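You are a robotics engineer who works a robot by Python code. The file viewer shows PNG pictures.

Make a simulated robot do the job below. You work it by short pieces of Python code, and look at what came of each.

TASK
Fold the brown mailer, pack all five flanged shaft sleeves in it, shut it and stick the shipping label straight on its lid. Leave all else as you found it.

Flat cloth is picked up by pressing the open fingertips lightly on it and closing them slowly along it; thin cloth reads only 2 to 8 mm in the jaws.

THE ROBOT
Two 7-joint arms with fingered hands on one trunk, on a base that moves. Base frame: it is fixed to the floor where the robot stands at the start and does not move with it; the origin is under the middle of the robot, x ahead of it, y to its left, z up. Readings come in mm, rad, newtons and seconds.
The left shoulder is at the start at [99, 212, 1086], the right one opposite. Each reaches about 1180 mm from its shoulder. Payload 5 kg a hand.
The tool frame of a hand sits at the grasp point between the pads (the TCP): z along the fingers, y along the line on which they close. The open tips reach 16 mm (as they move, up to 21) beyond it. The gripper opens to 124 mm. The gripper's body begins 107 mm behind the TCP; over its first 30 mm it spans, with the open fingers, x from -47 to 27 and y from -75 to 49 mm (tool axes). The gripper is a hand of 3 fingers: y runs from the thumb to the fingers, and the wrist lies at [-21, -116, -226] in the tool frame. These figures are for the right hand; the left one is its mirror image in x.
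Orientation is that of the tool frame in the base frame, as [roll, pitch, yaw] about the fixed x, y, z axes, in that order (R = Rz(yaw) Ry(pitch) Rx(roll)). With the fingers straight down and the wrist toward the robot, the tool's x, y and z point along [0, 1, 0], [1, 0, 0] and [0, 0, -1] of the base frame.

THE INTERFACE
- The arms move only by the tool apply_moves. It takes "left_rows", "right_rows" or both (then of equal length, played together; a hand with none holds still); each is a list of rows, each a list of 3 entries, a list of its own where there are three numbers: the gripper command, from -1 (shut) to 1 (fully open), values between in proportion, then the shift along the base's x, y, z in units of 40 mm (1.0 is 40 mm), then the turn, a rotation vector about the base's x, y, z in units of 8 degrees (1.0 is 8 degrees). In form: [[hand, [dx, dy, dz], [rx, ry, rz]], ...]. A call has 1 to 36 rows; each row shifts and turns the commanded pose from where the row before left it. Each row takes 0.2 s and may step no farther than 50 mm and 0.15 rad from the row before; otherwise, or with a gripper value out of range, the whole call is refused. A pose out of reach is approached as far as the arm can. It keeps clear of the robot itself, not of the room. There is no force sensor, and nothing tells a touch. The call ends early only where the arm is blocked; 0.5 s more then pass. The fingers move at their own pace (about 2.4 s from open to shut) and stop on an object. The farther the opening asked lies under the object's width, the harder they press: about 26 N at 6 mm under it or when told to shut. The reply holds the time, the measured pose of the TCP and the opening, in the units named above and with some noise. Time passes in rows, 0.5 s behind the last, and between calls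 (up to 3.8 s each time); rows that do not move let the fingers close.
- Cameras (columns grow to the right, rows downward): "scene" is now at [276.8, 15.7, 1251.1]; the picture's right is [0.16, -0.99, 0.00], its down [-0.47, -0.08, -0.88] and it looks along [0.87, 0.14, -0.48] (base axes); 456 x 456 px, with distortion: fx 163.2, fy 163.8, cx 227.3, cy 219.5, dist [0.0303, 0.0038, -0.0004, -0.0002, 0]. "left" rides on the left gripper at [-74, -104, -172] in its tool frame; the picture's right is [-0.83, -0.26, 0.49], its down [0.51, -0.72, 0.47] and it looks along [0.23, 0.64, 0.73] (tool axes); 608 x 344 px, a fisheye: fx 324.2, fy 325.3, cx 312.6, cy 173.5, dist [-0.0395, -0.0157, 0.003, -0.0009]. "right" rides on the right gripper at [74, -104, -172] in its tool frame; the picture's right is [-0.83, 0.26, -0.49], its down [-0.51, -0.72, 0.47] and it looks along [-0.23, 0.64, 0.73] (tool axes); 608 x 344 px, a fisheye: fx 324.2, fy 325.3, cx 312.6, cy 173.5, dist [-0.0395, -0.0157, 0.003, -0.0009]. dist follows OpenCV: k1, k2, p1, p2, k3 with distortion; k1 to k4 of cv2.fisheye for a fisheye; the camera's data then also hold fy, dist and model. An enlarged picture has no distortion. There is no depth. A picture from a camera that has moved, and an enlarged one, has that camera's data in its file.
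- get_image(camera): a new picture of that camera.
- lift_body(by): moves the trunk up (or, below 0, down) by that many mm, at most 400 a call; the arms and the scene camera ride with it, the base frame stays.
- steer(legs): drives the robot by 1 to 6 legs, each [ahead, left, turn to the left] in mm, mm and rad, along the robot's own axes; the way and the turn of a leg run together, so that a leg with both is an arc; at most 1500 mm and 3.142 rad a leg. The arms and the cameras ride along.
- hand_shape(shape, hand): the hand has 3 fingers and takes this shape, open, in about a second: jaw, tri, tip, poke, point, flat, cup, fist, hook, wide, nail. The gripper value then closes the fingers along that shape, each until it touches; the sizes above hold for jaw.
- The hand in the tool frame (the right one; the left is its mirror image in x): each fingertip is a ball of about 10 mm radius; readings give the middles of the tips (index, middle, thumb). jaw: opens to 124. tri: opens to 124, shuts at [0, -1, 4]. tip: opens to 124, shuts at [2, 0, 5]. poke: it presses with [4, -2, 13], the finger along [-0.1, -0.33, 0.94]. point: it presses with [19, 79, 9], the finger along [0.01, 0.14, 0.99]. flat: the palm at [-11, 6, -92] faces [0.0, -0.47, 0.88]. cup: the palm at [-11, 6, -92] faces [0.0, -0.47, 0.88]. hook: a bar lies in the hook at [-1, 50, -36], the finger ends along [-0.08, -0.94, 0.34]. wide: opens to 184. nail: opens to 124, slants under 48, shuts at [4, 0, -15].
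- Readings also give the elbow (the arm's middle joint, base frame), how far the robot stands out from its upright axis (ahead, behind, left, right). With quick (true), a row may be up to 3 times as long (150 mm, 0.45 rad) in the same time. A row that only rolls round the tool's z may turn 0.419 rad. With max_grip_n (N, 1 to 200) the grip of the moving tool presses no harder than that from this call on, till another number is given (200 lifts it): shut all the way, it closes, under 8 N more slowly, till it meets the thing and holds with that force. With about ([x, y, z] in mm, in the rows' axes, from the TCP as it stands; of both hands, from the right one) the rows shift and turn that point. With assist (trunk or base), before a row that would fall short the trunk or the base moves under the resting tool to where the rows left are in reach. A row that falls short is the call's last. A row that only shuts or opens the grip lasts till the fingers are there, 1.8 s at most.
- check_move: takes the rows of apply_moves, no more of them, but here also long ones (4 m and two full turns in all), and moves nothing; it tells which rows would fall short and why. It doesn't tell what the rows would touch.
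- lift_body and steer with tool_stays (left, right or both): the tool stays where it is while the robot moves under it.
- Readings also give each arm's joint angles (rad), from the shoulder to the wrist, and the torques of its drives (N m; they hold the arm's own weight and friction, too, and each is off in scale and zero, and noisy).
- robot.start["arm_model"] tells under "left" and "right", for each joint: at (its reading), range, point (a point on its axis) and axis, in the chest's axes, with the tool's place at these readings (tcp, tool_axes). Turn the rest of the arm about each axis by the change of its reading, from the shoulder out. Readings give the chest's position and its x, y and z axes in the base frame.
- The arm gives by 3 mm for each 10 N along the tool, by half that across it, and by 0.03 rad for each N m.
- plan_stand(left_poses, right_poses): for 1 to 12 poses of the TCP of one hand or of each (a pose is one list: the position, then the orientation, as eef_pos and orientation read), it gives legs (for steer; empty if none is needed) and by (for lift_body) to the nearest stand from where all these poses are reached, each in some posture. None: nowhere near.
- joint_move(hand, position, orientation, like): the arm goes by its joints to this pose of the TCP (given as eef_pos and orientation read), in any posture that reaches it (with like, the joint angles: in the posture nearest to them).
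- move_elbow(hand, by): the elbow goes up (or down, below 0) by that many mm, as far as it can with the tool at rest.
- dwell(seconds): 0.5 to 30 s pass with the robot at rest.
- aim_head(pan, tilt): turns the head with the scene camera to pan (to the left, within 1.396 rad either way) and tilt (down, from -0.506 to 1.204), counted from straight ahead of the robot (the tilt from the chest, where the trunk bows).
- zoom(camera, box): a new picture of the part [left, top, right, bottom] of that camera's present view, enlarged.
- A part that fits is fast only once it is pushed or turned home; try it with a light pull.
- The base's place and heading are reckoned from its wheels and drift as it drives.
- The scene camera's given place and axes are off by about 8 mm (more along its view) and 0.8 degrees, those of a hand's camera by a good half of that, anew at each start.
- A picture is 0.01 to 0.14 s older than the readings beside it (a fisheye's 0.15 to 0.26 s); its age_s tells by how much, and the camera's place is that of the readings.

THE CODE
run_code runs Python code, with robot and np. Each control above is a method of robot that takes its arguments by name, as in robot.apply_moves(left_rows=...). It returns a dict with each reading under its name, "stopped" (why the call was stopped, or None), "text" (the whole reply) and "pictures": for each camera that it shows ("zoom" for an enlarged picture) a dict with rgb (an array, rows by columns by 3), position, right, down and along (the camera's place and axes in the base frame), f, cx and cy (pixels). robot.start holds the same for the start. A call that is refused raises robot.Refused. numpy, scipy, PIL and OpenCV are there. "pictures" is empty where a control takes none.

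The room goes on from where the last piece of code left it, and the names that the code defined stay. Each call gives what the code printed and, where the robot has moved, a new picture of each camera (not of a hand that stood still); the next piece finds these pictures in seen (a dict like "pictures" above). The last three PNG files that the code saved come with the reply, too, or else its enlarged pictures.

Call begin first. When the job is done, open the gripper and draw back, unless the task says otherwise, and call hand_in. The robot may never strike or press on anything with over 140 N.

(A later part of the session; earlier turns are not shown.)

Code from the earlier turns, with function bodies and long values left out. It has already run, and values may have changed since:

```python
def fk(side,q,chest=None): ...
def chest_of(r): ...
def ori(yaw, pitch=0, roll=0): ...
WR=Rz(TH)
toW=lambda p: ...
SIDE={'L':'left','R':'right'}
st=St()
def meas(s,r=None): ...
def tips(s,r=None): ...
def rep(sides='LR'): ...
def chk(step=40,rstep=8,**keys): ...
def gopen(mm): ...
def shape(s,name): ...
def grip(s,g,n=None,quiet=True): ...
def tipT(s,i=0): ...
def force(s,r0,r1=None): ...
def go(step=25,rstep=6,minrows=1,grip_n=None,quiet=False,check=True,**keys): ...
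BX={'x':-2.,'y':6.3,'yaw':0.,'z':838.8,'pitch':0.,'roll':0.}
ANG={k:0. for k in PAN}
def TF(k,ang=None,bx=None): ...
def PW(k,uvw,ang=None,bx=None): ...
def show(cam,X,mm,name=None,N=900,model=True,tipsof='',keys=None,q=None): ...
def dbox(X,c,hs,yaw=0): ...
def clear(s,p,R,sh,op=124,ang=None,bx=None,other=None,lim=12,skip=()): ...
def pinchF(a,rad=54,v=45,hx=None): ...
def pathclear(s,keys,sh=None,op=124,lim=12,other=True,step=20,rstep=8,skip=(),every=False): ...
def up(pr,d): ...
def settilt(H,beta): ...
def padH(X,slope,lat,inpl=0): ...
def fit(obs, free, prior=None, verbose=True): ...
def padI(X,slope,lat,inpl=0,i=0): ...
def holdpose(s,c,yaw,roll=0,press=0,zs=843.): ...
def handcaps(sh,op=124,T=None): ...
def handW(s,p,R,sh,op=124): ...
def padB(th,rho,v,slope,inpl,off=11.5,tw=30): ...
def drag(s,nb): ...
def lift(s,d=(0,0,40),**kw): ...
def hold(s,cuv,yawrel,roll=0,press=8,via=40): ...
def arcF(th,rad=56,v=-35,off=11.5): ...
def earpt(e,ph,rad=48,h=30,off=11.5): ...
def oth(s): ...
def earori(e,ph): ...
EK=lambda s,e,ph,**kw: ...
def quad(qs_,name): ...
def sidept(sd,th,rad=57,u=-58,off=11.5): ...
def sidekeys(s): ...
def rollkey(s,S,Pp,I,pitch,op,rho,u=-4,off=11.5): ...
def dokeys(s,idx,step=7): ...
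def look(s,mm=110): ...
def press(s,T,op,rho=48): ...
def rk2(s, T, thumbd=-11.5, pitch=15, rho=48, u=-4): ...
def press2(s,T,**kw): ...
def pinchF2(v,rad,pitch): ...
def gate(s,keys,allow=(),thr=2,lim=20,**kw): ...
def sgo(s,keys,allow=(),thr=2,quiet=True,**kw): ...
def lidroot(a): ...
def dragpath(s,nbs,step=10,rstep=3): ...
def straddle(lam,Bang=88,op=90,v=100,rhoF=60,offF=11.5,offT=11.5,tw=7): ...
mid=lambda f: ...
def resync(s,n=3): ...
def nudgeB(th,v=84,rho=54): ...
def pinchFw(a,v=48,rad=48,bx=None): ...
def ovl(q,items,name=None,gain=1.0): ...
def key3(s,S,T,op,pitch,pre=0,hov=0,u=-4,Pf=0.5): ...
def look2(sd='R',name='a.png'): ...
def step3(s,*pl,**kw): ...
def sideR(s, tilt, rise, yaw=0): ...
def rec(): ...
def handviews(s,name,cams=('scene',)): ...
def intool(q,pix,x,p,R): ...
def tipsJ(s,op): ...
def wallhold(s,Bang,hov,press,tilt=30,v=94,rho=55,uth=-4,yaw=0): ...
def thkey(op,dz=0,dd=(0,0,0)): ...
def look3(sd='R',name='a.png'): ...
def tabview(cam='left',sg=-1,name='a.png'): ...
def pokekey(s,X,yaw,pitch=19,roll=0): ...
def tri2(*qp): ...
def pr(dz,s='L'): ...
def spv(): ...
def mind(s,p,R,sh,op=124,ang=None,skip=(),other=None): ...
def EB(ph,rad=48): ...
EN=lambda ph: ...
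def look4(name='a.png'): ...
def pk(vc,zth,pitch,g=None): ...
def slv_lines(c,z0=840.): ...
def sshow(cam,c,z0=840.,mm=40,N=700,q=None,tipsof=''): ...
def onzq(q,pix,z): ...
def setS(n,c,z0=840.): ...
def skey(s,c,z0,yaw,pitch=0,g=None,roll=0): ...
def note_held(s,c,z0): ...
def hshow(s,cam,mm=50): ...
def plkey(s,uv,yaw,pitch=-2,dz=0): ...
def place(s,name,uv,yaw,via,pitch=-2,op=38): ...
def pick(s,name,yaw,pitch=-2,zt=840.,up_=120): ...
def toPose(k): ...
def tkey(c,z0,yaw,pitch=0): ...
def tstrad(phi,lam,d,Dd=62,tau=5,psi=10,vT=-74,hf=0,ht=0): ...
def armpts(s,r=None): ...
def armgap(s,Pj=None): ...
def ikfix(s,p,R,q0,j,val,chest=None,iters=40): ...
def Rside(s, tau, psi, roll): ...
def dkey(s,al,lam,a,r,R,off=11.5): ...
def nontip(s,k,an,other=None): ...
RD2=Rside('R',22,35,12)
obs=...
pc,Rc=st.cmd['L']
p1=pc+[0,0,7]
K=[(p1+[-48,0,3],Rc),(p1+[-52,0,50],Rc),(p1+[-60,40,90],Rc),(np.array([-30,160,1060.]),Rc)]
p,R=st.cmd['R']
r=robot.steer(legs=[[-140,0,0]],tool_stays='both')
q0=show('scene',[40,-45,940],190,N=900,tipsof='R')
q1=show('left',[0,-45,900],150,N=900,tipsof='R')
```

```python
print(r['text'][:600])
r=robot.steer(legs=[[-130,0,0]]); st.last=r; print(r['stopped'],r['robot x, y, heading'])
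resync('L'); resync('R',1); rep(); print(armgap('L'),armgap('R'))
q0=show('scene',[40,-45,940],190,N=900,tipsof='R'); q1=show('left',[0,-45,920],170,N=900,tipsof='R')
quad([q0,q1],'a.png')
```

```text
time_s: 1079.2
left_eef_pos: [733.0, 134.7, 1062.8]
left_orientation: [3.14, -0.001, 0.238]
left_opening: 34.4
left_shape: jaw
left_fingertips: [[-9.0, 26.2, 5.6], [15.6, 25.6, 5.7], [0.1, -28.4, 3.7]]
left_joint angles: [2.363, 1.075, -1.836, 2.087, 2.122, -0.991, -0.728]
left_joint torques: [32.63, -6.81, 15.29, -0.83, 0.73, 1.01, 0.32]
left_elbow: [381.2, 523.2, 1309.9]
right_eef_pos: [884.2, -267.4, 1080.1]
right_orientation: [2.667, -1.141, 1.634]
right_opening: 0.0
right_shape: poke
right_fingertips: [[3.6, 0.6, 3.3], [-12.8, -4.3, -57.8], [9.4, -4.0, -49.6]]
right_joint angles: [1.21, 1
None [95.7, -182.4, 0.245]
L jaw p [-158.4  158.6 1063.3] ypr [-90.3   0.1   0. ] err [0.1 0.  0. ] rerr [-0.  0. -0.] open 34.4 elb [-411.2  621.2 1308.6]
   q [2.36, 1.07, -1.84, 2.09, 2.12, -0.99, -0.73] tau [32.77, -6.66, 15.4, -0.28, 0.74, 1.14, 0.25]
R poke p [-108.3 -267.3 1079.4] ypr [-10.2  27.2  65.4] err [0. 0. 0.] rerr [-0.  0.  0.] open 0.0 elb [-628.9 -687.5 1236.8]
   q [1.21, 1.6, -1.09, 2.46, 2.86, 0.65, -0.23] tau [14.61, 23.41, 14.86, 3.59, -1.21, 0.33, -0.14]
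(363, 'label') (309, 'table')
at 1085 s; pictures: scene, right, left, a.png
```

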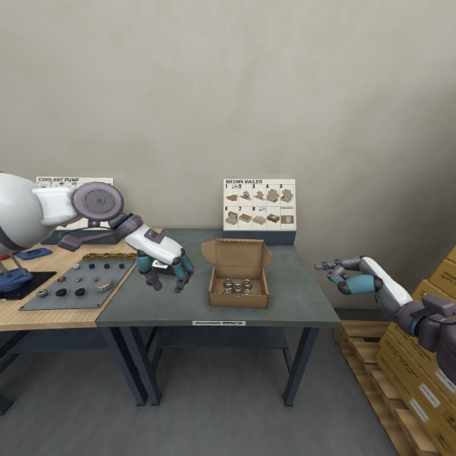

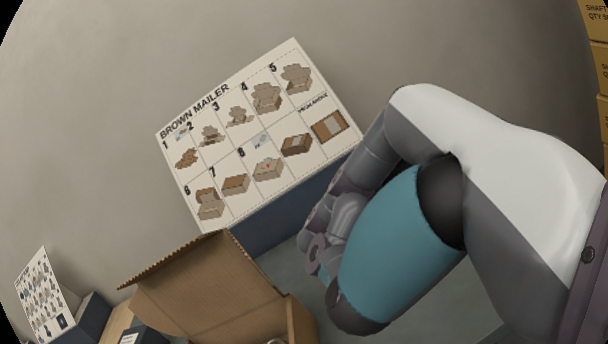

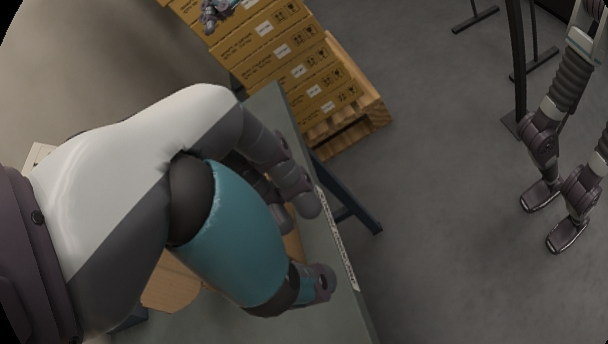

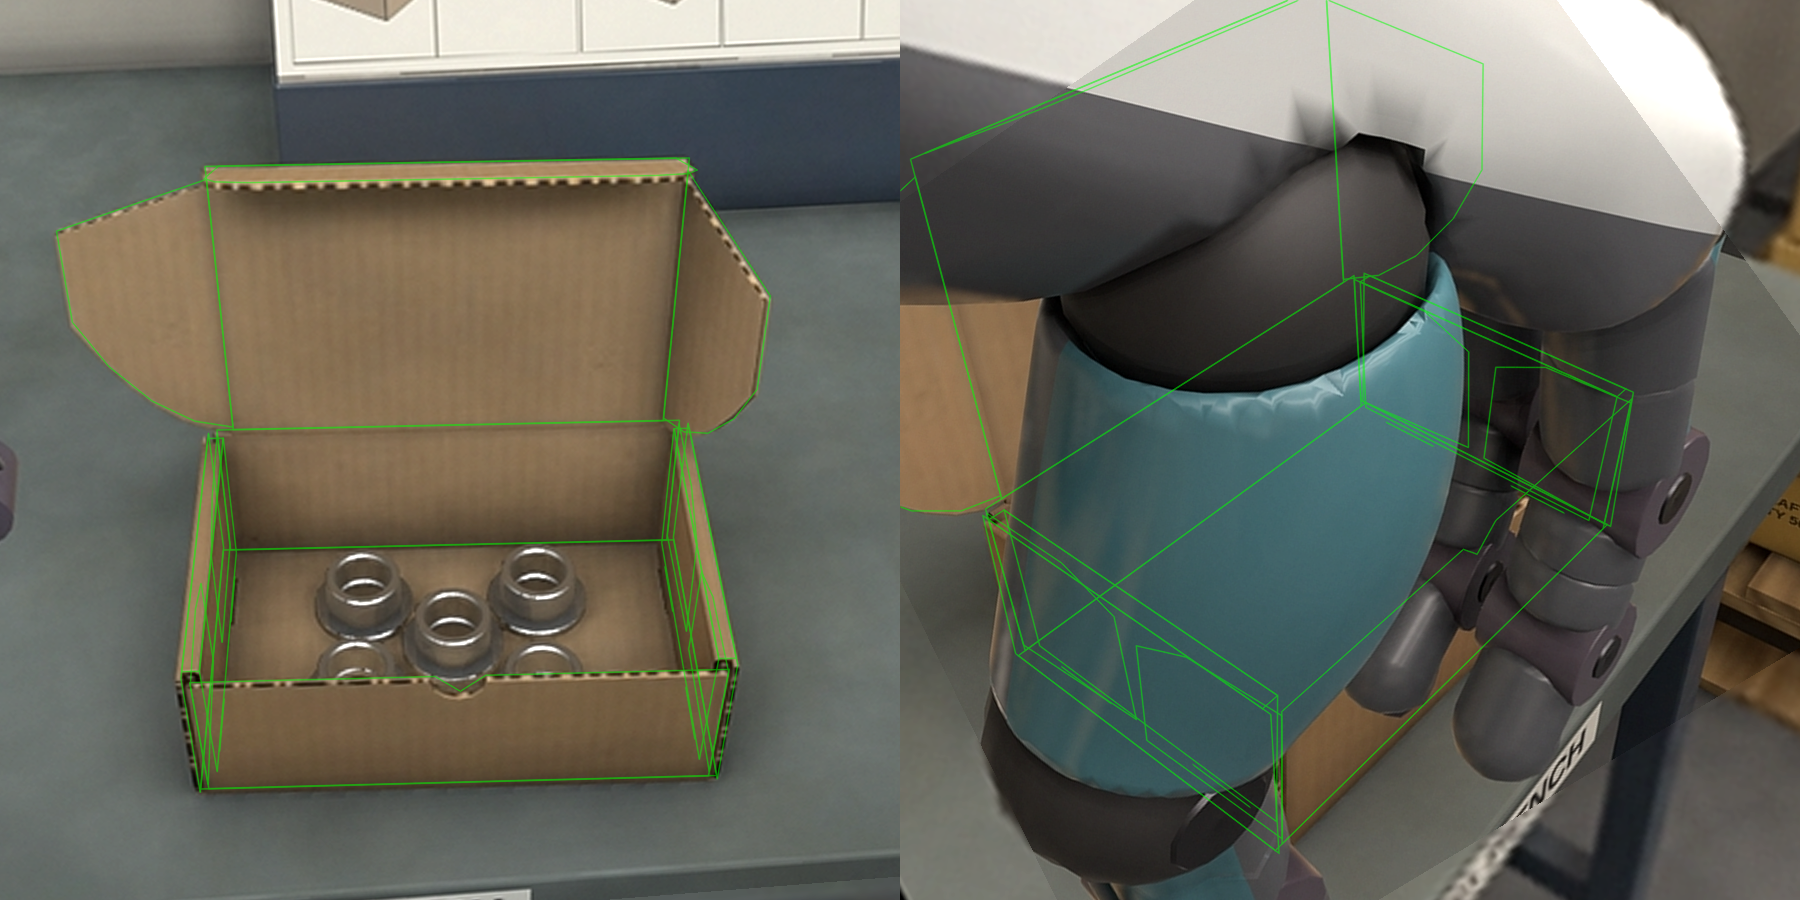

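```python
def wrapq(q):
    q=q.copy(); q[[4,6]]=(q[[4,6]]+np.pi)%(2*np.pi)-np.pi; return q
def flipq(q):
    q=q.copy(); q[4]+=np.pi; q[5]*=-1; q[6]+=np.pi; return wrapq(q)
def posts(s,keys,j3s=(-.6,-1.2,-1.8),q0=None):
    for j3 in j3s:
        qq=np.array([1.5,.9,j3,1.8,1.13,.53,1.1]) if q0 is None else np.array(q0); row=[]
        for k in keys:
            qq,e,Pj=ikfix(s,k[0],k[1],qq,2,j3,iters=100); w=wrapq(qq)
            row.append('[%.1f %.1f %.1f| %.1f %.1f %.1f] e%d g%d%s'%(w[0],w[1],w[3],w[4],w[5],w[6],Pj[3,2],armgap(s,Pj)[0],'!' if e>1 else ''))
        print(' ',s,j3,' '.join(row))
for s in 'RL':
  for tau,psi,roll in ((22,35,12),(30,30,5)):
    print(s,tau,psi,roll); R=Rside(s,tau,psi,roll)
    posts(s,[dkey(s,al,lam,92,42,R,off=9)[0] for al,lam in ((60,5),(93,5),(93,30),(93,55))])
print('pinch'); posts('R',[(PW('base',(-30,-102,48)),ori(90+BX['yaw']))])
print('DL'); R=Rside('L',30,-10,30); posts('L',[dkey('L',al,lam,55,52,R,off=9)[0] for al,lam in ((0,0),(30,15),(70,15))])
for tau in (22,30,38):
  for psi in (-10,5):
    for roll in (20,35):
        R=Rside('L',tau,psi,roll); o=[nontip('L',*dkey('L',al,lam,55,52,R,off=of)) for al,lam,of in ((0,0,22),(0,0,9),(20,15,9),(45,15,9),(70,15,9))]
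        print(tau,psi,roll,' '.join('%.0f:%s/%s'%x for x in o))
```

```text
R 22 35 12
  R -0.6 [0.9 0.9 2.1| -3.1 0.7 -1.0] e976 g167 [0.9 0.9 2.2| -3.1 0.7 -1.0] e960 g167 [0.8 0.9 2.2| 3.0 0.7 -0.9] e957 g163 [0.7 0.9 2.2| 2.9 0.7 -0.9] e945 g146
  R -1.2 [1.3 1.1 2.1| 2.9 0.7 -0.5] e1098 g167 [1.3 1.1 2.2| 2.9 0.7 -0.5] e1088 g170 [1.2 1.1 2.2| 2.8 0.8 -0.4] e1079 g163 [1.2 1.1 2.2| 2.7 0.8 -0.4] e1062 g146
  R -1.8 [1.9 1.1 2.1| 2.8 0.8 -0.2] e1187 g167 [1.8 1.1 2.2| 2.8 0.8 -0.2] e1182 g170 [1.8 1.1 2.2| 2.7 0.9 -0.1] e1167 g163 [1.7 1.1 2.2| 2.6 0.9 -0.1] e1146 g145
R 30 30 5
  R -0.6 [1.0 1.0 2.1| -2.8 0.8 -1.2] e995 g184 [1.0 0.9 2.2| -2.8 0.9 -1.2] e979 g182 [0.9 0.9 2.2| -2.9 0.8 -1.1] e976 g190 [0.8 0.9 2.2| -3.0 0.8 -1.1] e964 g170
  R -1.2 [1.4 1.1 2.1| -2.9 0.7 -0.8] e1118 g204 [1.4 1.1 2.2| -3.0 0.8 -0.8] e1109 g206 [1.3 1.1 2.2| -3.1 0.8 -0.7] e1101 g193 [1.3 1.1 2.2| 3.1 0.8 -0.6] e1084 g170
  R -1.8 [1.9 1.2 2.1| -3.1 0.7 -0.4] e1207 g204 [1.9 1.1 2.2| -3.1 0.7 -0.4] e1205 g206 [1.9 1.2 2.2| 3.1 0.8 -0.4] e1190 g193 [1.8 1.2 2.2| 3.0 0.8 -0.3] e1170 g170
L 22 35 12
  L -0.6 [0.9 0.7 2.1| -3.0 0.7 -1.3] e909 g128 [0.9 0.6 2.1| -3.0 0.7 -1.3] e894 g130 [0.8 0.7 2.1| -3.1 0.7 -1.2] e886 g143 [0.7 0.7 2.1| 3.1 0.7 -1.2] e874 g128
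  L -1.2 [1.4 0.9 2.1| 3.0 0.7 -0.6] e1056 g157 [1.4 0.9 2.1| 3.0 0.7 -0.6] e1046 g156 [1.3 0.9 2.1| 2.9 0.8 -0.6] e1033 g149 [1.2 0.9 2.1| 2.8 0.8 -0.5] e1014 g128
  L -1.8 [1.9 1.0 2.1| 2.8 0.8 -0.2] e1177 g158 [1.9 0.9 2.1| 2.9 0.8 -0.2] e1173 g161 [1.8 1.0 2.1| 2.8 0.9 -0.2] e1153 g149 [1.7 1.0 2.1| 2.7 0.9 -0.2] e1128 g128
L 30 30 5
  L -0.6 [1.0 0.7 2.1| -2.7 0.9 -1.4] e928 g142 [1.0 0.7 2.1| -2.8 0.9 -1.4] e915 g142 [0.9 0.7 2.2| -2.8 0.9 -1.4] e904 g150 [0.8 0.7 2.2| -2.9 0.9 -1.4] e891 g149
  L -1.2 [1.5 0.9 2.1| -2.9 0.7 -0.9] e1080 g183 [1.5 0.9 2.1| -2.9 0.8 -0.9] e1071 g182 [1.4 0.9 2.2| -3.0 0.8 -0.8] e1057 g177 [1.3 1.0 2.2| -3.1 0.8 -0.8] e1038 g156
  L -1.8 [2.0 1.0 2.1| -3.1 0.7 -0.5] e1203 g198 [1.9 0.9 2.1| -3.1 0.8 -0.4] e1200 g200 [1.9 1.0 2.2| 3.1 0.8 -0.4] e1181 g183 [1.8 1.0 2.2| 3.0 0.8 -0.4] e1156 g156
pinch
  R -0.6 [1.2 0.6 1.7| -1.7 1.5 2.3] e966 g115
  R -1.2 [1.6 0.9 1.7| -1.4 1.2 2.3] e1102 g180
  R -1.8 [2.0 0.9 1.7| -1.1 0.9 2.2] e1223 g220
DL
  L -0.6 [1.2 0.6 1.3| -1.0 1.0 2.7] e962 g39 [1.2 0.7 1.4| -1.0 0.9 2.8] e954 g46 [1.1 0.7 1.5| -1.1 0.9 2.8] e943 g53
  L -1.2 [1.5 0.8 1.3| -0.4 0.8 2.4] e1069 g39 [1.5 0.8 1.4| -0.4 0.7 2.4] e1068 g46 [1.5 0.9 1.5| -0.5 0.6 2.4] e1063 g55
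  L -1.8 [1.9 0.8 1.3| 0.2 0.7 2.0] e1171 g39 [1.9 0.9 1.4| 0.2 0.7 2.0] e1172 g46 [1.9 0.9 1.5| 0.2 0.6 2.0] e1170 g55
22 -10 20 12:DL/th1 15:DL/th1 16:DL/th1 22:DL/th1 20:DL/ix1
22 -10 35 3:label/wrist 3:label/wrist 9:label/wrist 17:label/wrist 18:DL/ix1
22 5 20 7:DL/th1 13:DL/ix1 13:DL/th1 18:DL/th1 22:DL/ix1
22 5 35 9:DL/th1 10:DL/ix1 15:DL/th1 20:DL/th1 20:DL/ix1
30 -10 20 10:DL/th1 13:DL/th1 14:DL/th1 20:DL/th1 18:DL/ix1
30 -10 35 13:DL/th1 13:DL/ix1 17:DL/th1 20:DL/ix1 15:DL/ix1
30 5 20 5:DL/th1 12:DL/ix1 11:DL/th1 16:DL/th1 20:DL/ix1
30 5 35 8:DL/th1 9:DL/ix1 14:DL/th1 19:DL/th1 18:DL/ix1
38 -10 20 8:DL/th1 11:DL/th1 12:DL/th1 18:DL/th1 15:DL/ix1
38 -10 35 12:DL/th1 12:DL/ix1 16:DL/th1 18:DL/ix1 13:DL/ix1
38 5 20 3:DL/th1 11:DL/th2 9:DL/th1 13:DL/th1 18:DL/ix1
38 5 35 7:DL/th1 9:DL/ix1 12:DL/th1 17:DL/th1 15:DL/ix1
at 1085 s; pictures: none, as the robot has not moved
```

```python
shape('R','jaw'); grip('R',gopen(36)); print(st.last['right_fingertips'])
def jmove(s,p,R,q0,j3=None,do=True,thr=25):
    n=SIDE[s]; q=np.array(st.last[n+'_joint angles']); qf,e,Pj=ikfix(s,p,R,q0,2,q0[2] if j3 is None else j3,iters=100); print('qf',np.round(qf,2),round(e,1)); o='L' if s=='R' else 'R'; worst=(999,)
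    for t in np.linspace(0,1,13):
        pp,Rt,Pj,A=fk(n,q*(1-t)+qf*t,chest_of(st.last)); Pw=np.array([toW(x) for x in Pj])
        m=mind(s,toW(pp),WR.T@Rt,st.last[n+'_shape'],st.last[n+'_opening'],other=oth(o)); g=armgap(s,Pw)
        worst=min(worst,(min(m[0],g[0]),round(t,2),np.round(toW(pp)).tolist(),m[1],g))
    print('worst',worst)
    if do and worst[0]>=thr and e<1:
        ps=toPose((p,R)); r=robot.joint_move(hand=n,position=ps[:3],orientation=ps[3:],like=[float(x) for x in qf]); st.last=r; print(r['stopped']); resync(s,1); rep(s); return True
    return False
RP=ori(90+BX['yaw'])
jmove('R',np.array([-70,-230,1090.]),RP,[1.6,.9,-1.3,1.8,1.75,-1.2,-.85])
```

```text
[[8.8, 27.5, 4.5], [-15.4, 27.7, 5.0], [0.0, -29.1, 3.2]]
qf [ 2.   1.1 -1.3  1.8  2.  -1.3 -0.8] 0.0
worst (60, np.float64(0.0), [-108.0, -270.0, 1081.0], [], (309, 'table'))
None
R jaw p [ -71.1 -229.7 1089.1] ypr [86.8 -0.  -0.1] err [0. 0. 0.] rerr [0. 0. 0.] open 37.1 elb [-400.3 -614.  1227.1]
   q [1.99, 1.09, -1.32, 1.83, 2.04, -1.3, -0.79] tau [32.99, 2.49, 17.98, 0.05, 0.89, 0.81, -0.01]
at 1093 s; pictures: scene, right
```

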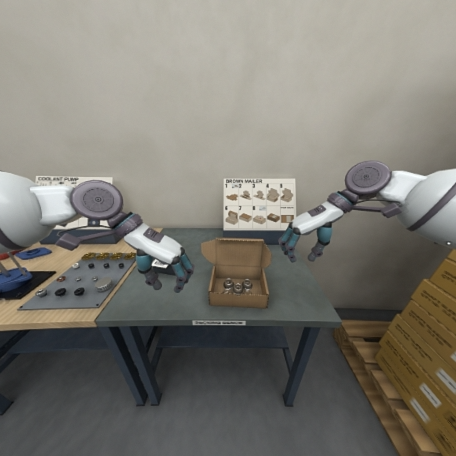

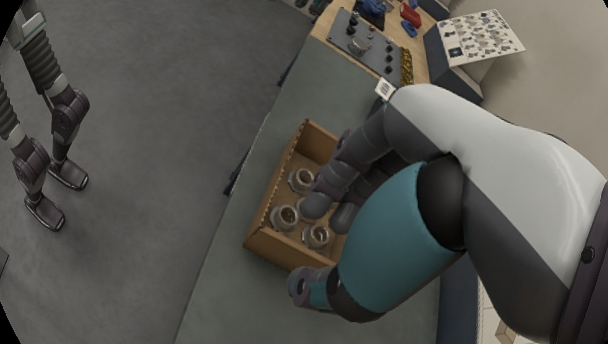

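```python
for ub in (-30,-38):
    pp=PW('base',(ub,-103,47))
    for lam in (0,8,16): print(ub,lam,clear('R',pp,RP,'jaw',6,dict(ANG,lid=lam),lim=16,skip=('SR','IR','PR','eFR','eBR')))
pp=PW('base',(-36,-103,47))
K=[(pp+[-20,-10,120],RP),(pp+[-3,0,70],RP),(pp+[0,0,45],RP)]
sgo('R',K,step=20,quiet=False)
q0=show('scene',pp+[0,0,20],80,N=700,tipsof='R'); q1=show('right',pp+[0,0,20],70,N=700,tipsof='R')
quad([q0,q1],'a.png')
```

```text
-30 0 DR/palm:12
-30 8 DR/palm:-2
-30 16 DR/palm:-8
-38 0 F/ix2:13
-38 8 DR/palm:6 F/ix2:13
-38 16 DR/palm:-3 F/ix2:13
R 21 close: PR/th2:16@20 SR/th2:16@20 IR/mi2:18@20 F/ix2:20@20
R jaw p [ -29.5 -144.9  933.8] ypr [86.8 -0.  -0.1] err [1.4 0.  0.1] rerr [-0.  -0.1  0. ] open 37.1 elb [-340.7 -560.7 1167.4]
   q [1.81, 0.91, -1.41, 1.74, 1.87, -1.08, -0.8] tau [38.29, 6.64, 19.76, 3.01, 0.62, 0.95, 0.04]
at 1096 s; pictures: scene, right, a.png
```

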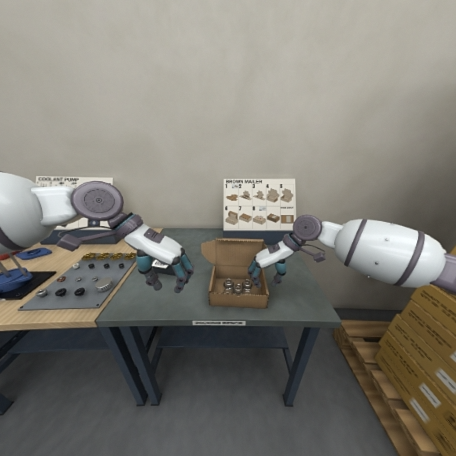

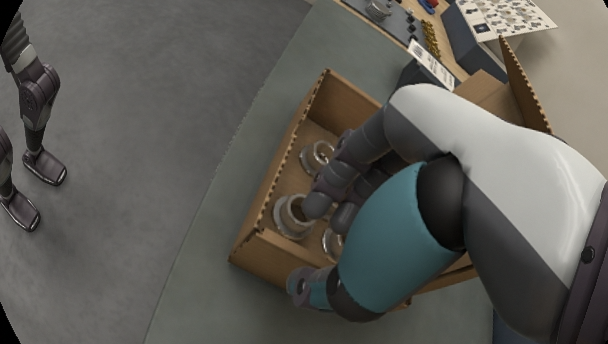

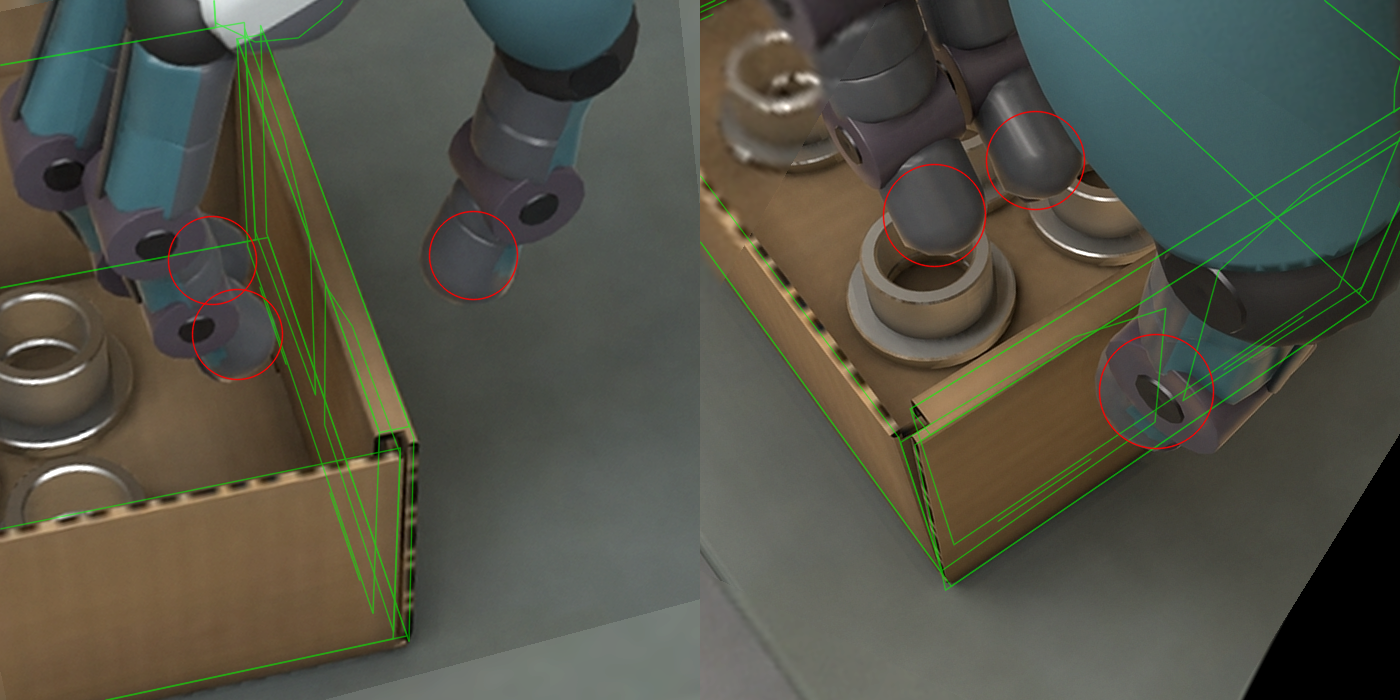

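```python
pp=PW('base',(-36,-104,47))
sgo('R',[(pp,RP)],step=10)
grip('R',-1,25); print(tips('R'),st.last['right_opening'])
rb=st.last; go(R=[(pp+[0,0,-8],RP)],step=3); print(force('R',rb))
shape('L','poke'); print(st.last['left_fingertips'])
RDL=Rside('L',36,-10,28)
k0L,_=dkey('L',ANG['DL'],ANG['lid'],56,52,RDL,off=22)
pL,RL=st.cmd['L']
K=[(np.array([-20,200,1090.]),RL),(k0L[0]+[15,50,120],RDL),(k0L[0]+[10,30,45],RDL),k0L]
gate('L',K); chk(L=K)
```

```text
R 5 close: SR/th2:12@1 IR/ix2:13@3 PR/th2:13@0 F/ix2:15@2 eFR/th2:16@1 DR/palm:18@4 S2/mi2:18@4
[[ -35.9 -135.   882.9]
 [ -14.3 -135.1  883.2]
 [ -30.7 -159.7  885.6]] 4.6
R jaw p [ -30.3 -143.5  889.2] ypr [86.7  0.1 -0.3] err [0.7 2.4 8.5] rerr [ 0.1 -0.4 -0.1] open 4.5 elb [-336.6 -562.7 1141.8]
   q [1.75, 0.91, -1.41, 1.73, 1.83, -1.04, -0.83] tau [29.55, 5.92, 11.55, 2.63, -0.42, 0.13, -0.15]
[  0.1   2.3 -15.1]
[[-4.4, -5.8, 1.9], [13.0, -2.7, -54.0], [-24.0, 6.1, -43.8]]
L 47 close: DL/th1:0@46
Traceback (most recent call last):
  File "code233", line 10, in <module>
    gate('L',K); chk(L=K)
    ~~~~^^^^^^^
  File "code80", line 13, in gate
    if bad: raise RuntimeError('path touches '+str(bad))
            ^^^^^^^^^^^^^^^^^^^^^^^^^^^^^^^^^^^^^^^^^^^^
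RuntimeError: path touches ['DL']
at 1102 s; pictures: scene, right, left
```

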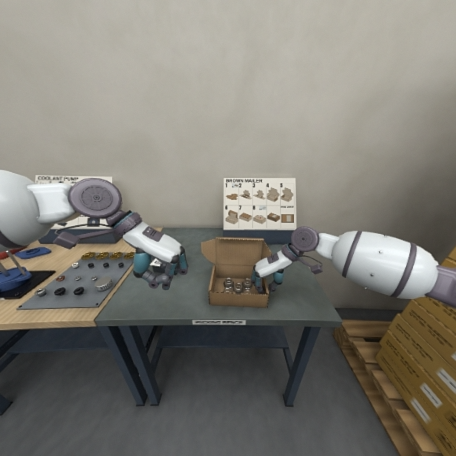

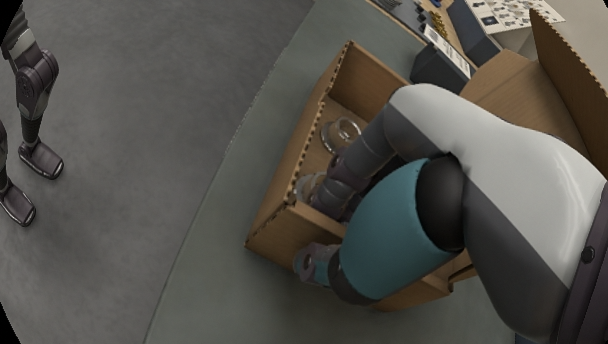

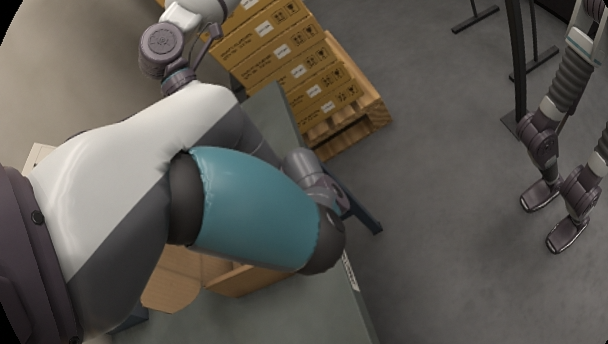

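```python
st.last=robot.dwell(seconds=1); print(st.last['left_fingertips'])
if abs(st.last['left_fingertips'][2][0])>16:
    shape('L','jaw'); st.last=robot.dwell(seconds=1); print(st.last['left_fingertips'])
    shape('L','poke'); st.last=robot.dwell(seconds=1.5); print(st.last['left_fingertips'])
gate('L',K,thr=-20); chk(L=K)
```

```text
[[-6.6, -6.8, 1.0], [13.0, -3.8, -56.9], [-22.7, 6.1, -43.8]]
[[-8.2, 70.7, 3.8], [16.5, 72.0, 4.2], [-0.1, -72.3, 2.3]]
[[-4.3, 1.4, 3.3], [12.5, -3.9, -57.6], [-8.6, -4.5, -49.5]]
L 47 close: DL/ix2:9@46
every row is in reach
left fingertips at the last pose, as now bent (base frame): [[889.0, 114.0, 969.0], [892.0, 174.0, 990.0], [882.0, 156.0, 1002.0]]
at 1109 s; pictures: scene
```

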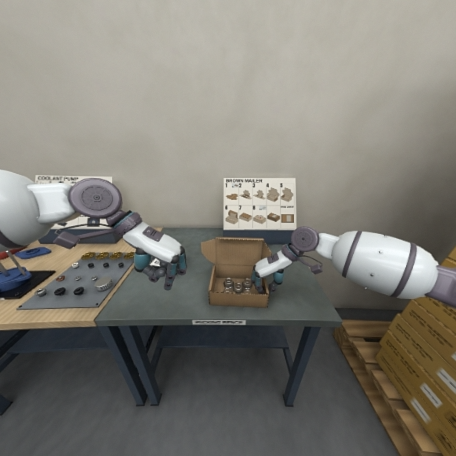

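```python
go(L=K[:2],step=25,rstep=5); print(armgap('L'))
go(L=K[2:3],step=15,quiet=True); g=armgap('L'); print(g)
if g[0]>55:
    go(L=K[3:],step=12); print(armgap('L'))
q0=show('scene',[60,40,960],130,N=700,tipsof='L'); q1=show('left',[80,80,970],100,N=700,tipsof='L')
quad([q0,q1],'a.png')
```

```text
L poke p [ 135.1  154.4 1089.1] ypr [-55.2  32.8 -45.5] err [ 1.2 -1.8  0.7] rerr [ 0.1 -0.1  0.1] open 0.0 elb [-319.5  544.5 1133. ]
   q [1.75, 0.82, -1.19, 1.3, 2.49, -0.85, -0.41] tau [47.04, 6.89, 16.84, 5.39, 1.17, 0.99, 0.29]
(190, 'label')
(114, 'label')
L poke p [120.9 104.6 967.5] ypr [-55.2  32.8 -45.5] err [ 1.9 -1.5 -0.9] rerr [ 0.1 -0.1  0.1] open 0.0 elb [-323.1  519.5 1065.2]
   q [1.56, 0.75, -1.16, 1.31, 2.46, -0.76, -0.52] tau [46.98, 8.46, 15.43, 7.12, 1.23, 0.75, 0.3]
(66, 'label')
at 1117 s; pictures: scene, left, a.png
```

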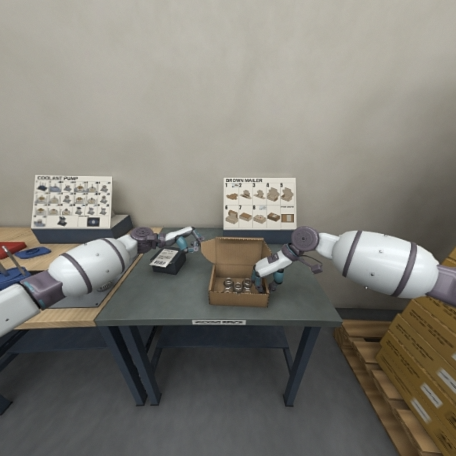

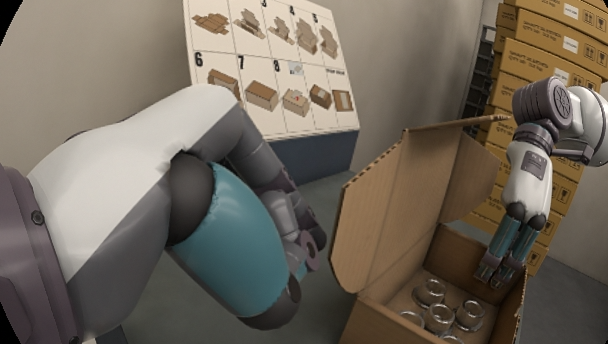

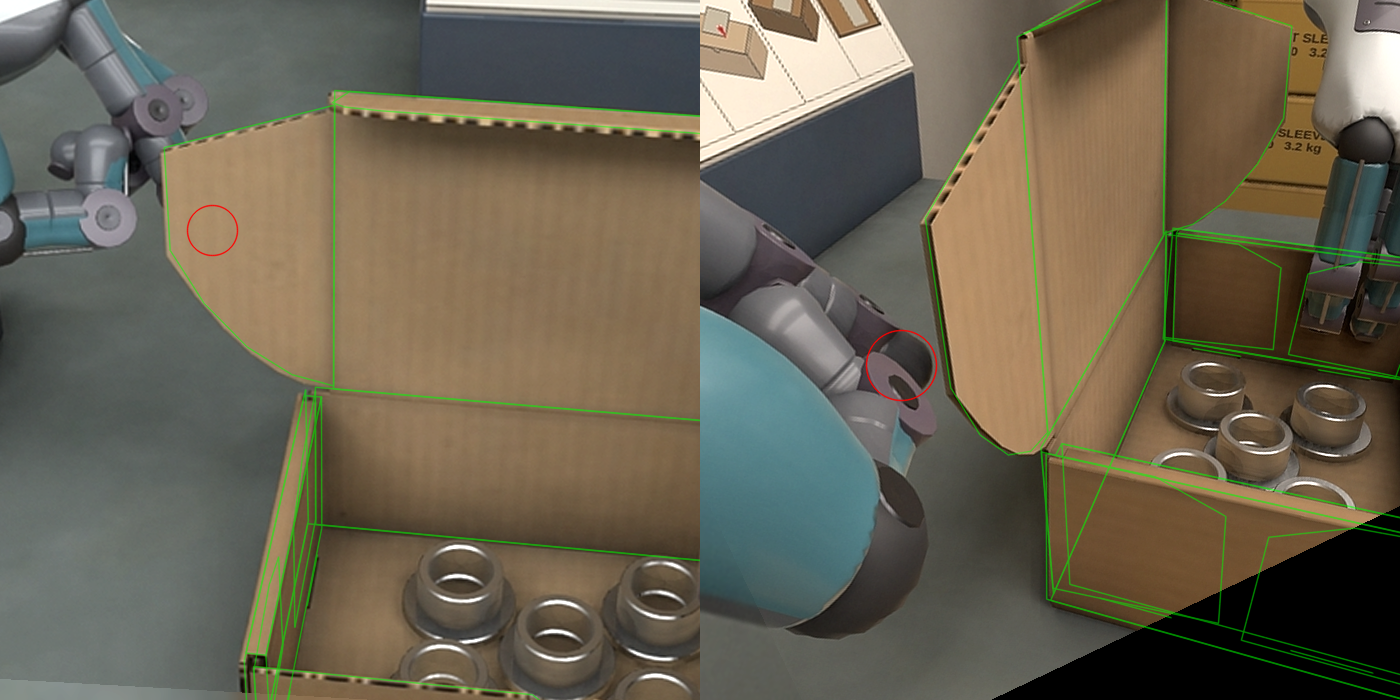

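```python
prof=[(0,0),(10,10),(22,16),(34,16),(46,16)]
KL=[dkey('L',al,lam,58,52,RDL,off=8)[0] for al,lam in prof]
rb=st.last
go(L=KL,step=5,quiet=True); print(force('L',rb),tipT('L'),armgap('L'))
ANG['DL']=46; ANG['lid']=16
q0=show('scene',[40,-30,950],190,N=800,tipsof='L'); q1=show('left',[50,60,970],100,N=800,tipsof='L')
quad([q0,q1],'a.png')
```

```text
[-1.8 -1.3 -1. ] [-5.4  0.5  3.5] (77, 'label')
at 1121 s; pictures: scene, left, a.png
```

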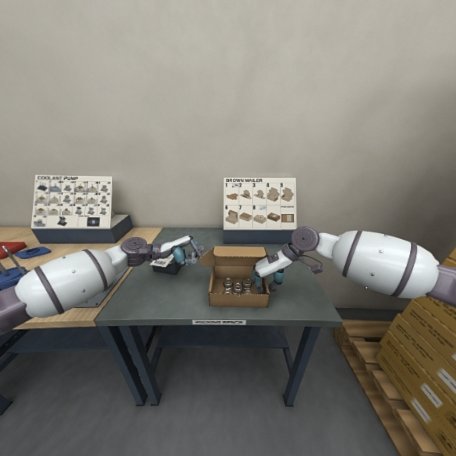

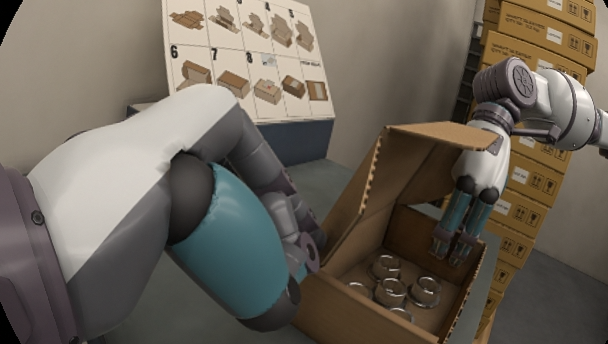

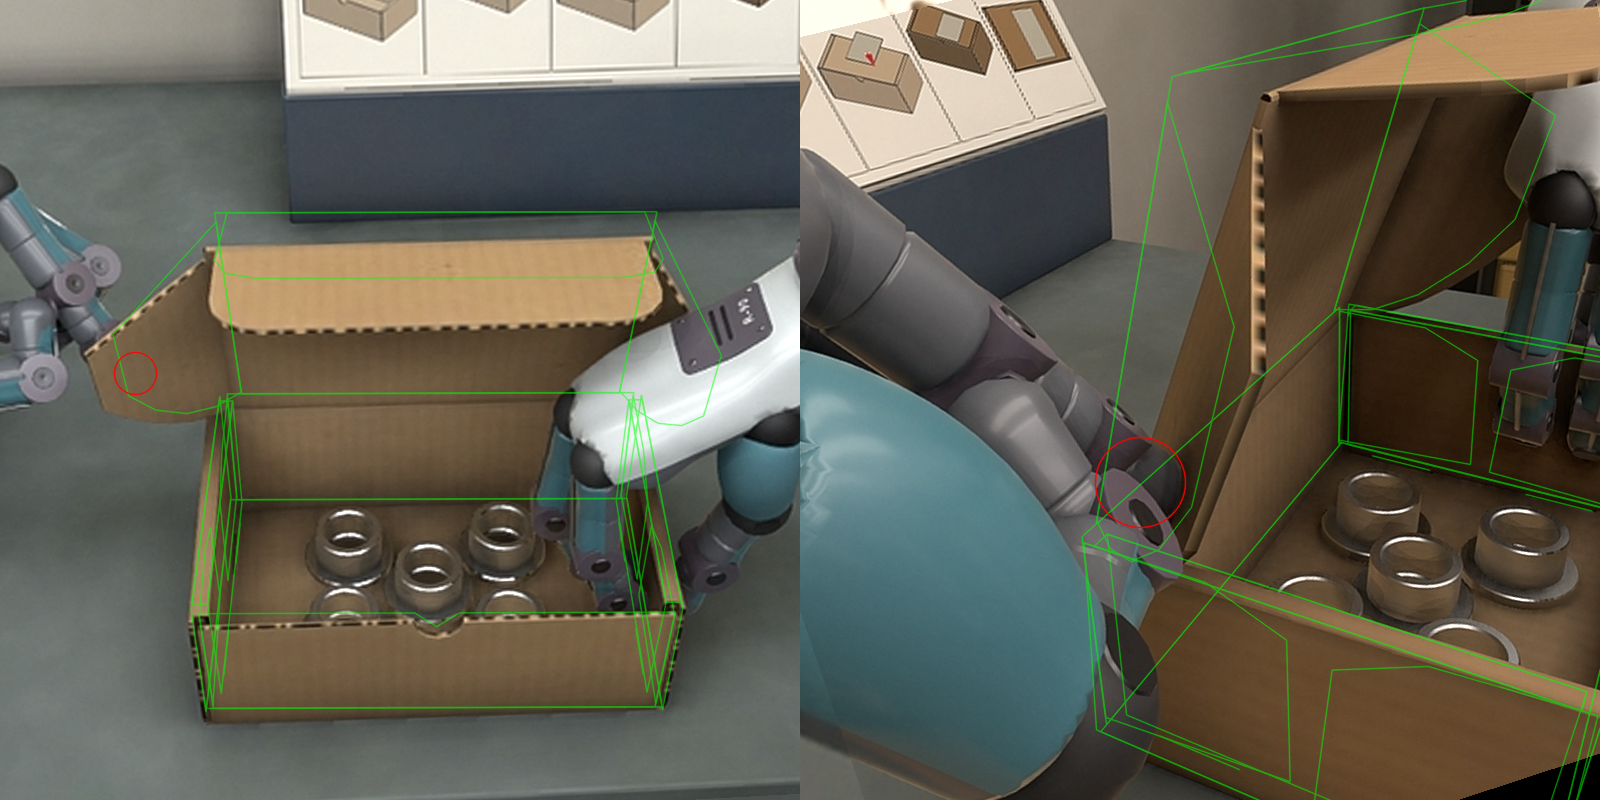

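```python
obs=[(q0,'base',(-69.1,108.1),(205,722)),(q0,'base',(-69.1,-108.1),(665,708)),(q0,'SL',(-70.8,181.9),(189,621)),(q0,'SR',(-70.8,-181.9),(685,605)),(q0,'lid',(276.2,97.3),(205,247)),(q0,'lid',(276.2,-97.3),(652,238)),(q0,'DL',(247.7,160.7),(87,355)),(q0,'T',(344,0),(440,324)),
(q1,'lid',(276.2,97.3),(468,96)),(q1,'DL',(247.7,160.7),(458,374)),(q1,'DL',(202.5,160.7),(388,552))]
fit(obs,['x','y','yaw','lid','DL','T'])
Rk,t=TF('DL'); print((tips('L')[0]-t)@Rk); cmdtip=st.cmd['L'][0]+st.cmd['L'][1]@np.array([-3.5,2.5,5.]); print((cmdtip-t)@Rk)
qa=show('right',[30,-150,970],80,N=800); qb=show('scene',[60,50,925],40,N=800)
quad([qa,qb],'a.png')
```

```text
{'x': 6.5, 'y': -42.4, 'yaw': -1.0, 'lid': 22.3, 'DL': 33.5, 'T': 63.5} res [1.  0.8 1.9 1.5 1.1 0.9 0.7 0.2 3.6 1.  0.3]
[201.2 139.3  -8.6]
[200.2 138.9  -8. ]
at 1121 s; pictures: a.png
```

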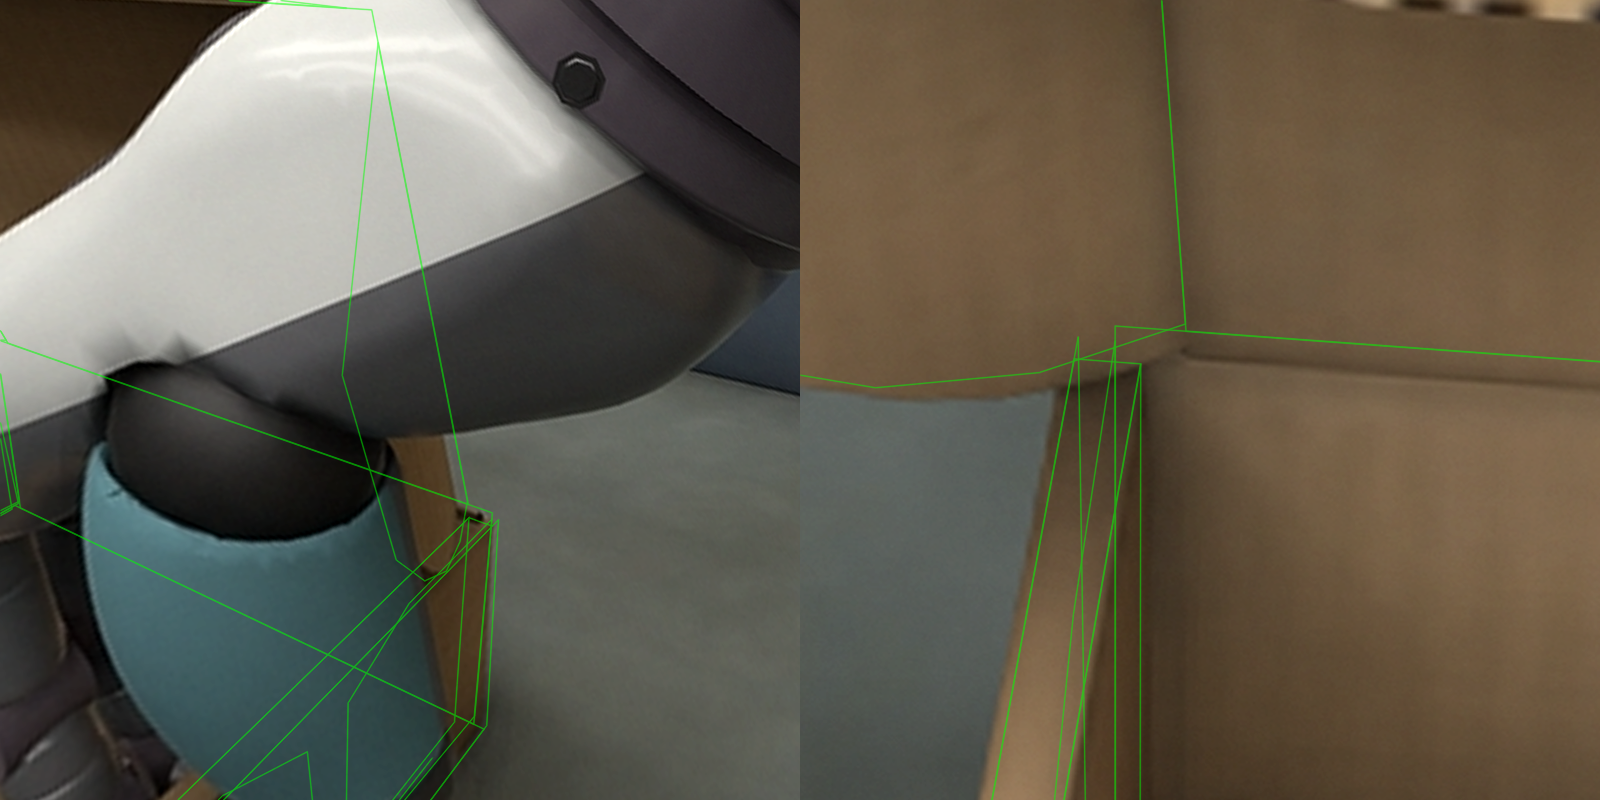

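```python
plan=[(40,22,50,36,-6,26),(50,20,51,35,2,22),(62,17,51,33,12,17),(74,13,51,31,22,12),(85,10,51,30,30,8),(94,8,51,30,32,8)]
KL2=[]
for al,lam,r_,tau,psi,roll in plan:
    k,an=dkey('L',al,lam,62,r_,Rside('L',tau,psi,roll),off=8.5); KL2.append(k); print(al,nontip('L',k,an),clear('L',*k,'poke',0,an,other=oth('R'),lim=30,skip=('DL',)))
posts('L',KL2,j3s=(-1.16,),q0=st.last['left_joint angles'])
chk(L=KL2,step=10,rstep=4)
```

```text
40 (np.float64(19.16328221258382), 'DL', np.str_('ix1')) 
50 (np.float64(18.988827192417364), 'DL', np.str_('ix1')) 
62 (np.float64(18.928664908394794), 'DL', np.str_('ix1')) 
74 (np.float64(19.025208038848508), 'DL', np.str_('ix1')) 
85 (np.float64(19.29651289155143), 'DL', np.str_('ix1')) 
94 (np.float64(19.21448997069678), 'DL', np.str_('ix1')) 
  L -1.16 [1.5 0.9 1.7| 2.3 -0.5 -0.3] e1071 g102 [1.4 1.0 1.8| 1.8 -0.3 0.3] e1071 g130 [1.4 1.0 2.0| 0.7 -0.3 1.5] e1066 g147 [1.4 1.0 2.1| 0.2 -0.6 2.1] e1054 g156 [1.4 0.9 2.1| 0.1 -0.8 2.3] e1039 g162 [1.4 0.9 2.1| 0.1 -0.9 2.3] e1032 g161
every row is in reach
left fingertips at the last pose, as now bent (base frame): [[810.0, 50.0, 974.0], [765.0, 93.0, 989.0], [775.0, 78.0, 1003.0]]
at 1121 s; pictures: scene
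```

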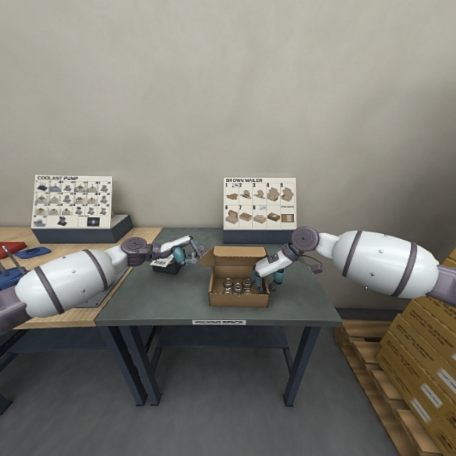

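```python
for k in KL2[:3]:
    go(L=[k],step=4,rstep=2.5,quiet=True); print(armgap('L'),tipT('L'),np.round(st.last['left_joint angles'],2),np.round(meas('L')[0]-st.cmd['L'][0],1))
ANG['DL']=62; ANG['lid']=17
q0=show('scene',[40,-30,950],190,N=800,tipsof='L'); q1=show('left',[40,50,970],100,N=800,tipsof='L')
quad([q0,q1],'a.png')
```

```text
(101, 'label') [-3.6  4.2  5.8] [ 1.5  0.9 -1.2  1.7  2.4 -0.5 -0.3] [ 0.4 -1.4  0. ]
(129, 'label') [-5.1 -3.5  1. ] [ 1.7  1.  -1.5  1.8  2.2 -0.2 -0. ] [ 1.7 -0.9 -0.7]
(148, 'table') [-6.5 -6.2  0.4] [ 2.1  1.  -2.1  1.9  2.5  0.3  0.1] [ 0.5 -0.7 -0.4]
at 1125 s; pictures: scene, left, a.png
```

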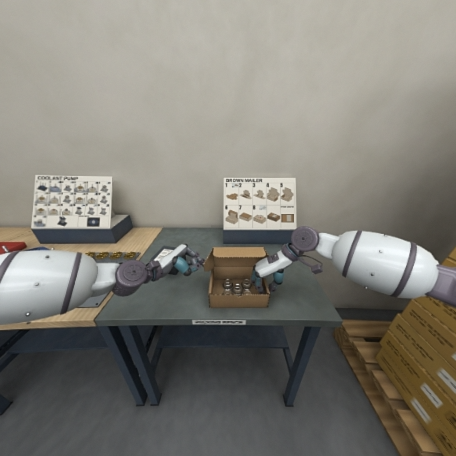

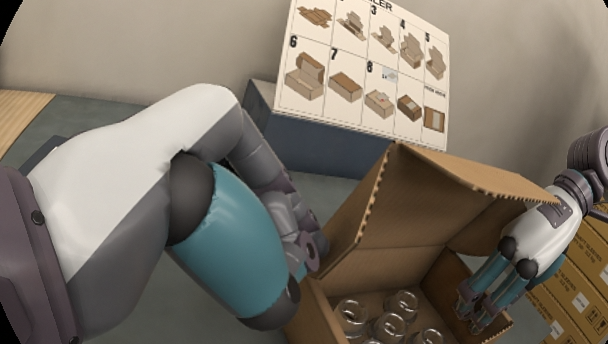

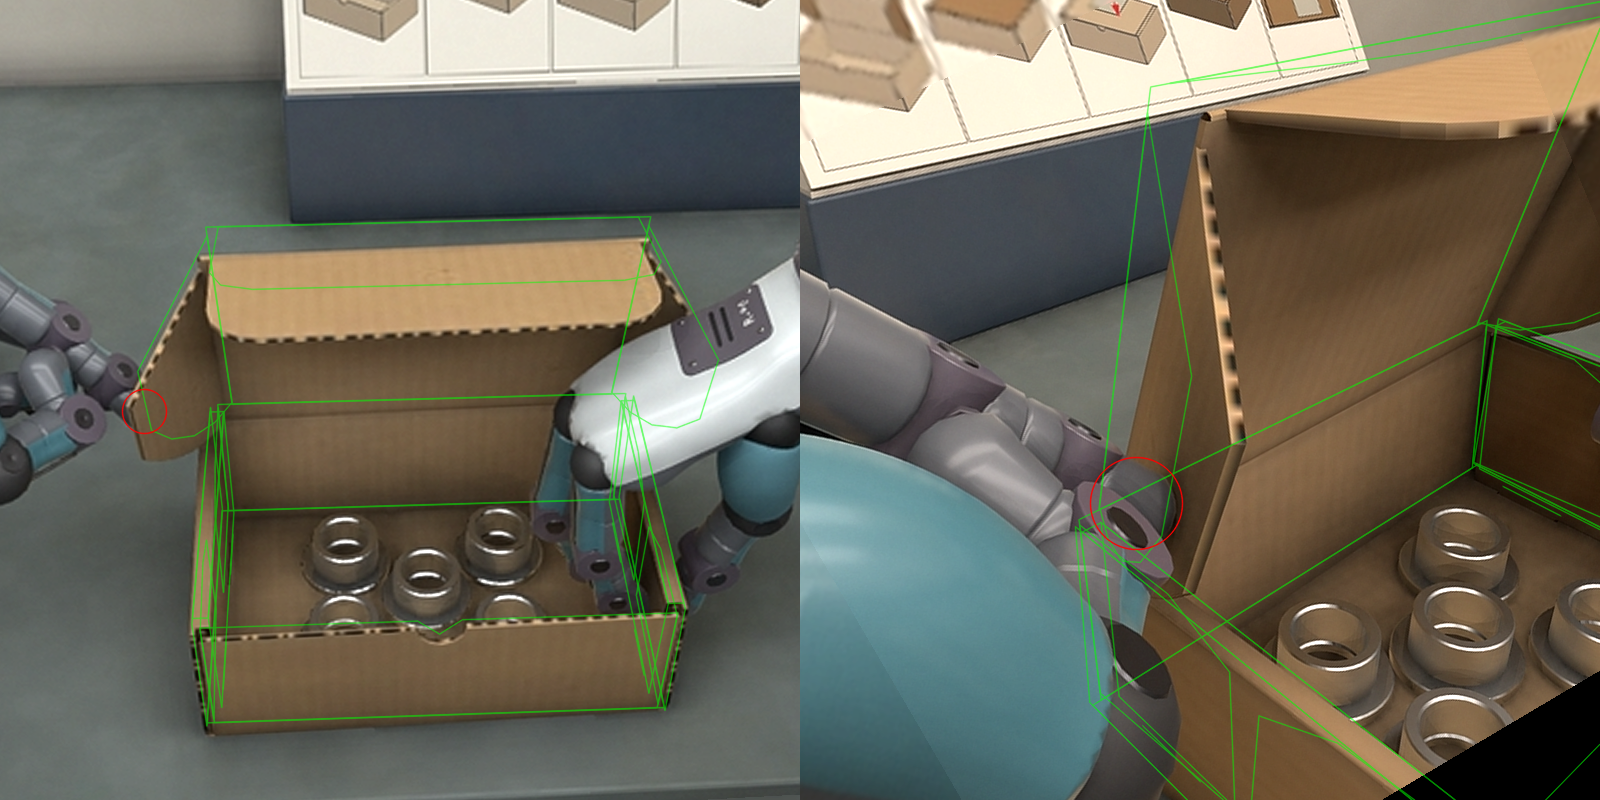

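```python
obs=[(q0,'base',(-69.1,108.1),(210,735)),(q0,'base',(-69.1,-108.1),(668,709)),(q0,'SL',(-70.8,181.9),(193,636)),(q0,'SR',(-70.8,-181.9),(686,606)),(q0,'lid',(276.2,97.3),(200,258)),(q0,'lid',(276.2,-97.3),(648,240)),(q0,'DL',(247.7,160.7),(130,403)),(q0,'DL',(202.5,160.7),(143,458)),(q0,'T',(344,0),(440,331)),
(q1,'lid',(276.2,97.3),(408,115)),(q1,'DL',(247.7,160.7),(438,444)),(q1,'DL',(202.5,160.7),(390,594))]
fit(obs,['x','y','yaw','lid','DL','T','B'])
Rk,t=TF('DL'); print((tips('L')[0]-t)@Rk); cmdtip=st.cmd['L'][0]+st.cmd['L'][1]@np.array([-3.5,2.5,5.]); print((cmdtip-t)@Rk)
```

```text
{'x': 3.0, 'y': -41.4, 'yaw': 0.8, 'lid': 18.3, 'DL': 59.5, 'T': 65.2, 'B': 89.1} res [0.7 1.3 0.3 1.4 0.5 1.2 1.5 0.2 0.6 0.9 0.5 1. ]
[208.4 142.1  -9.6]
[203.3 134.5 -12.6]
at 1125 s; pictures: none, as the robot has not moved
```

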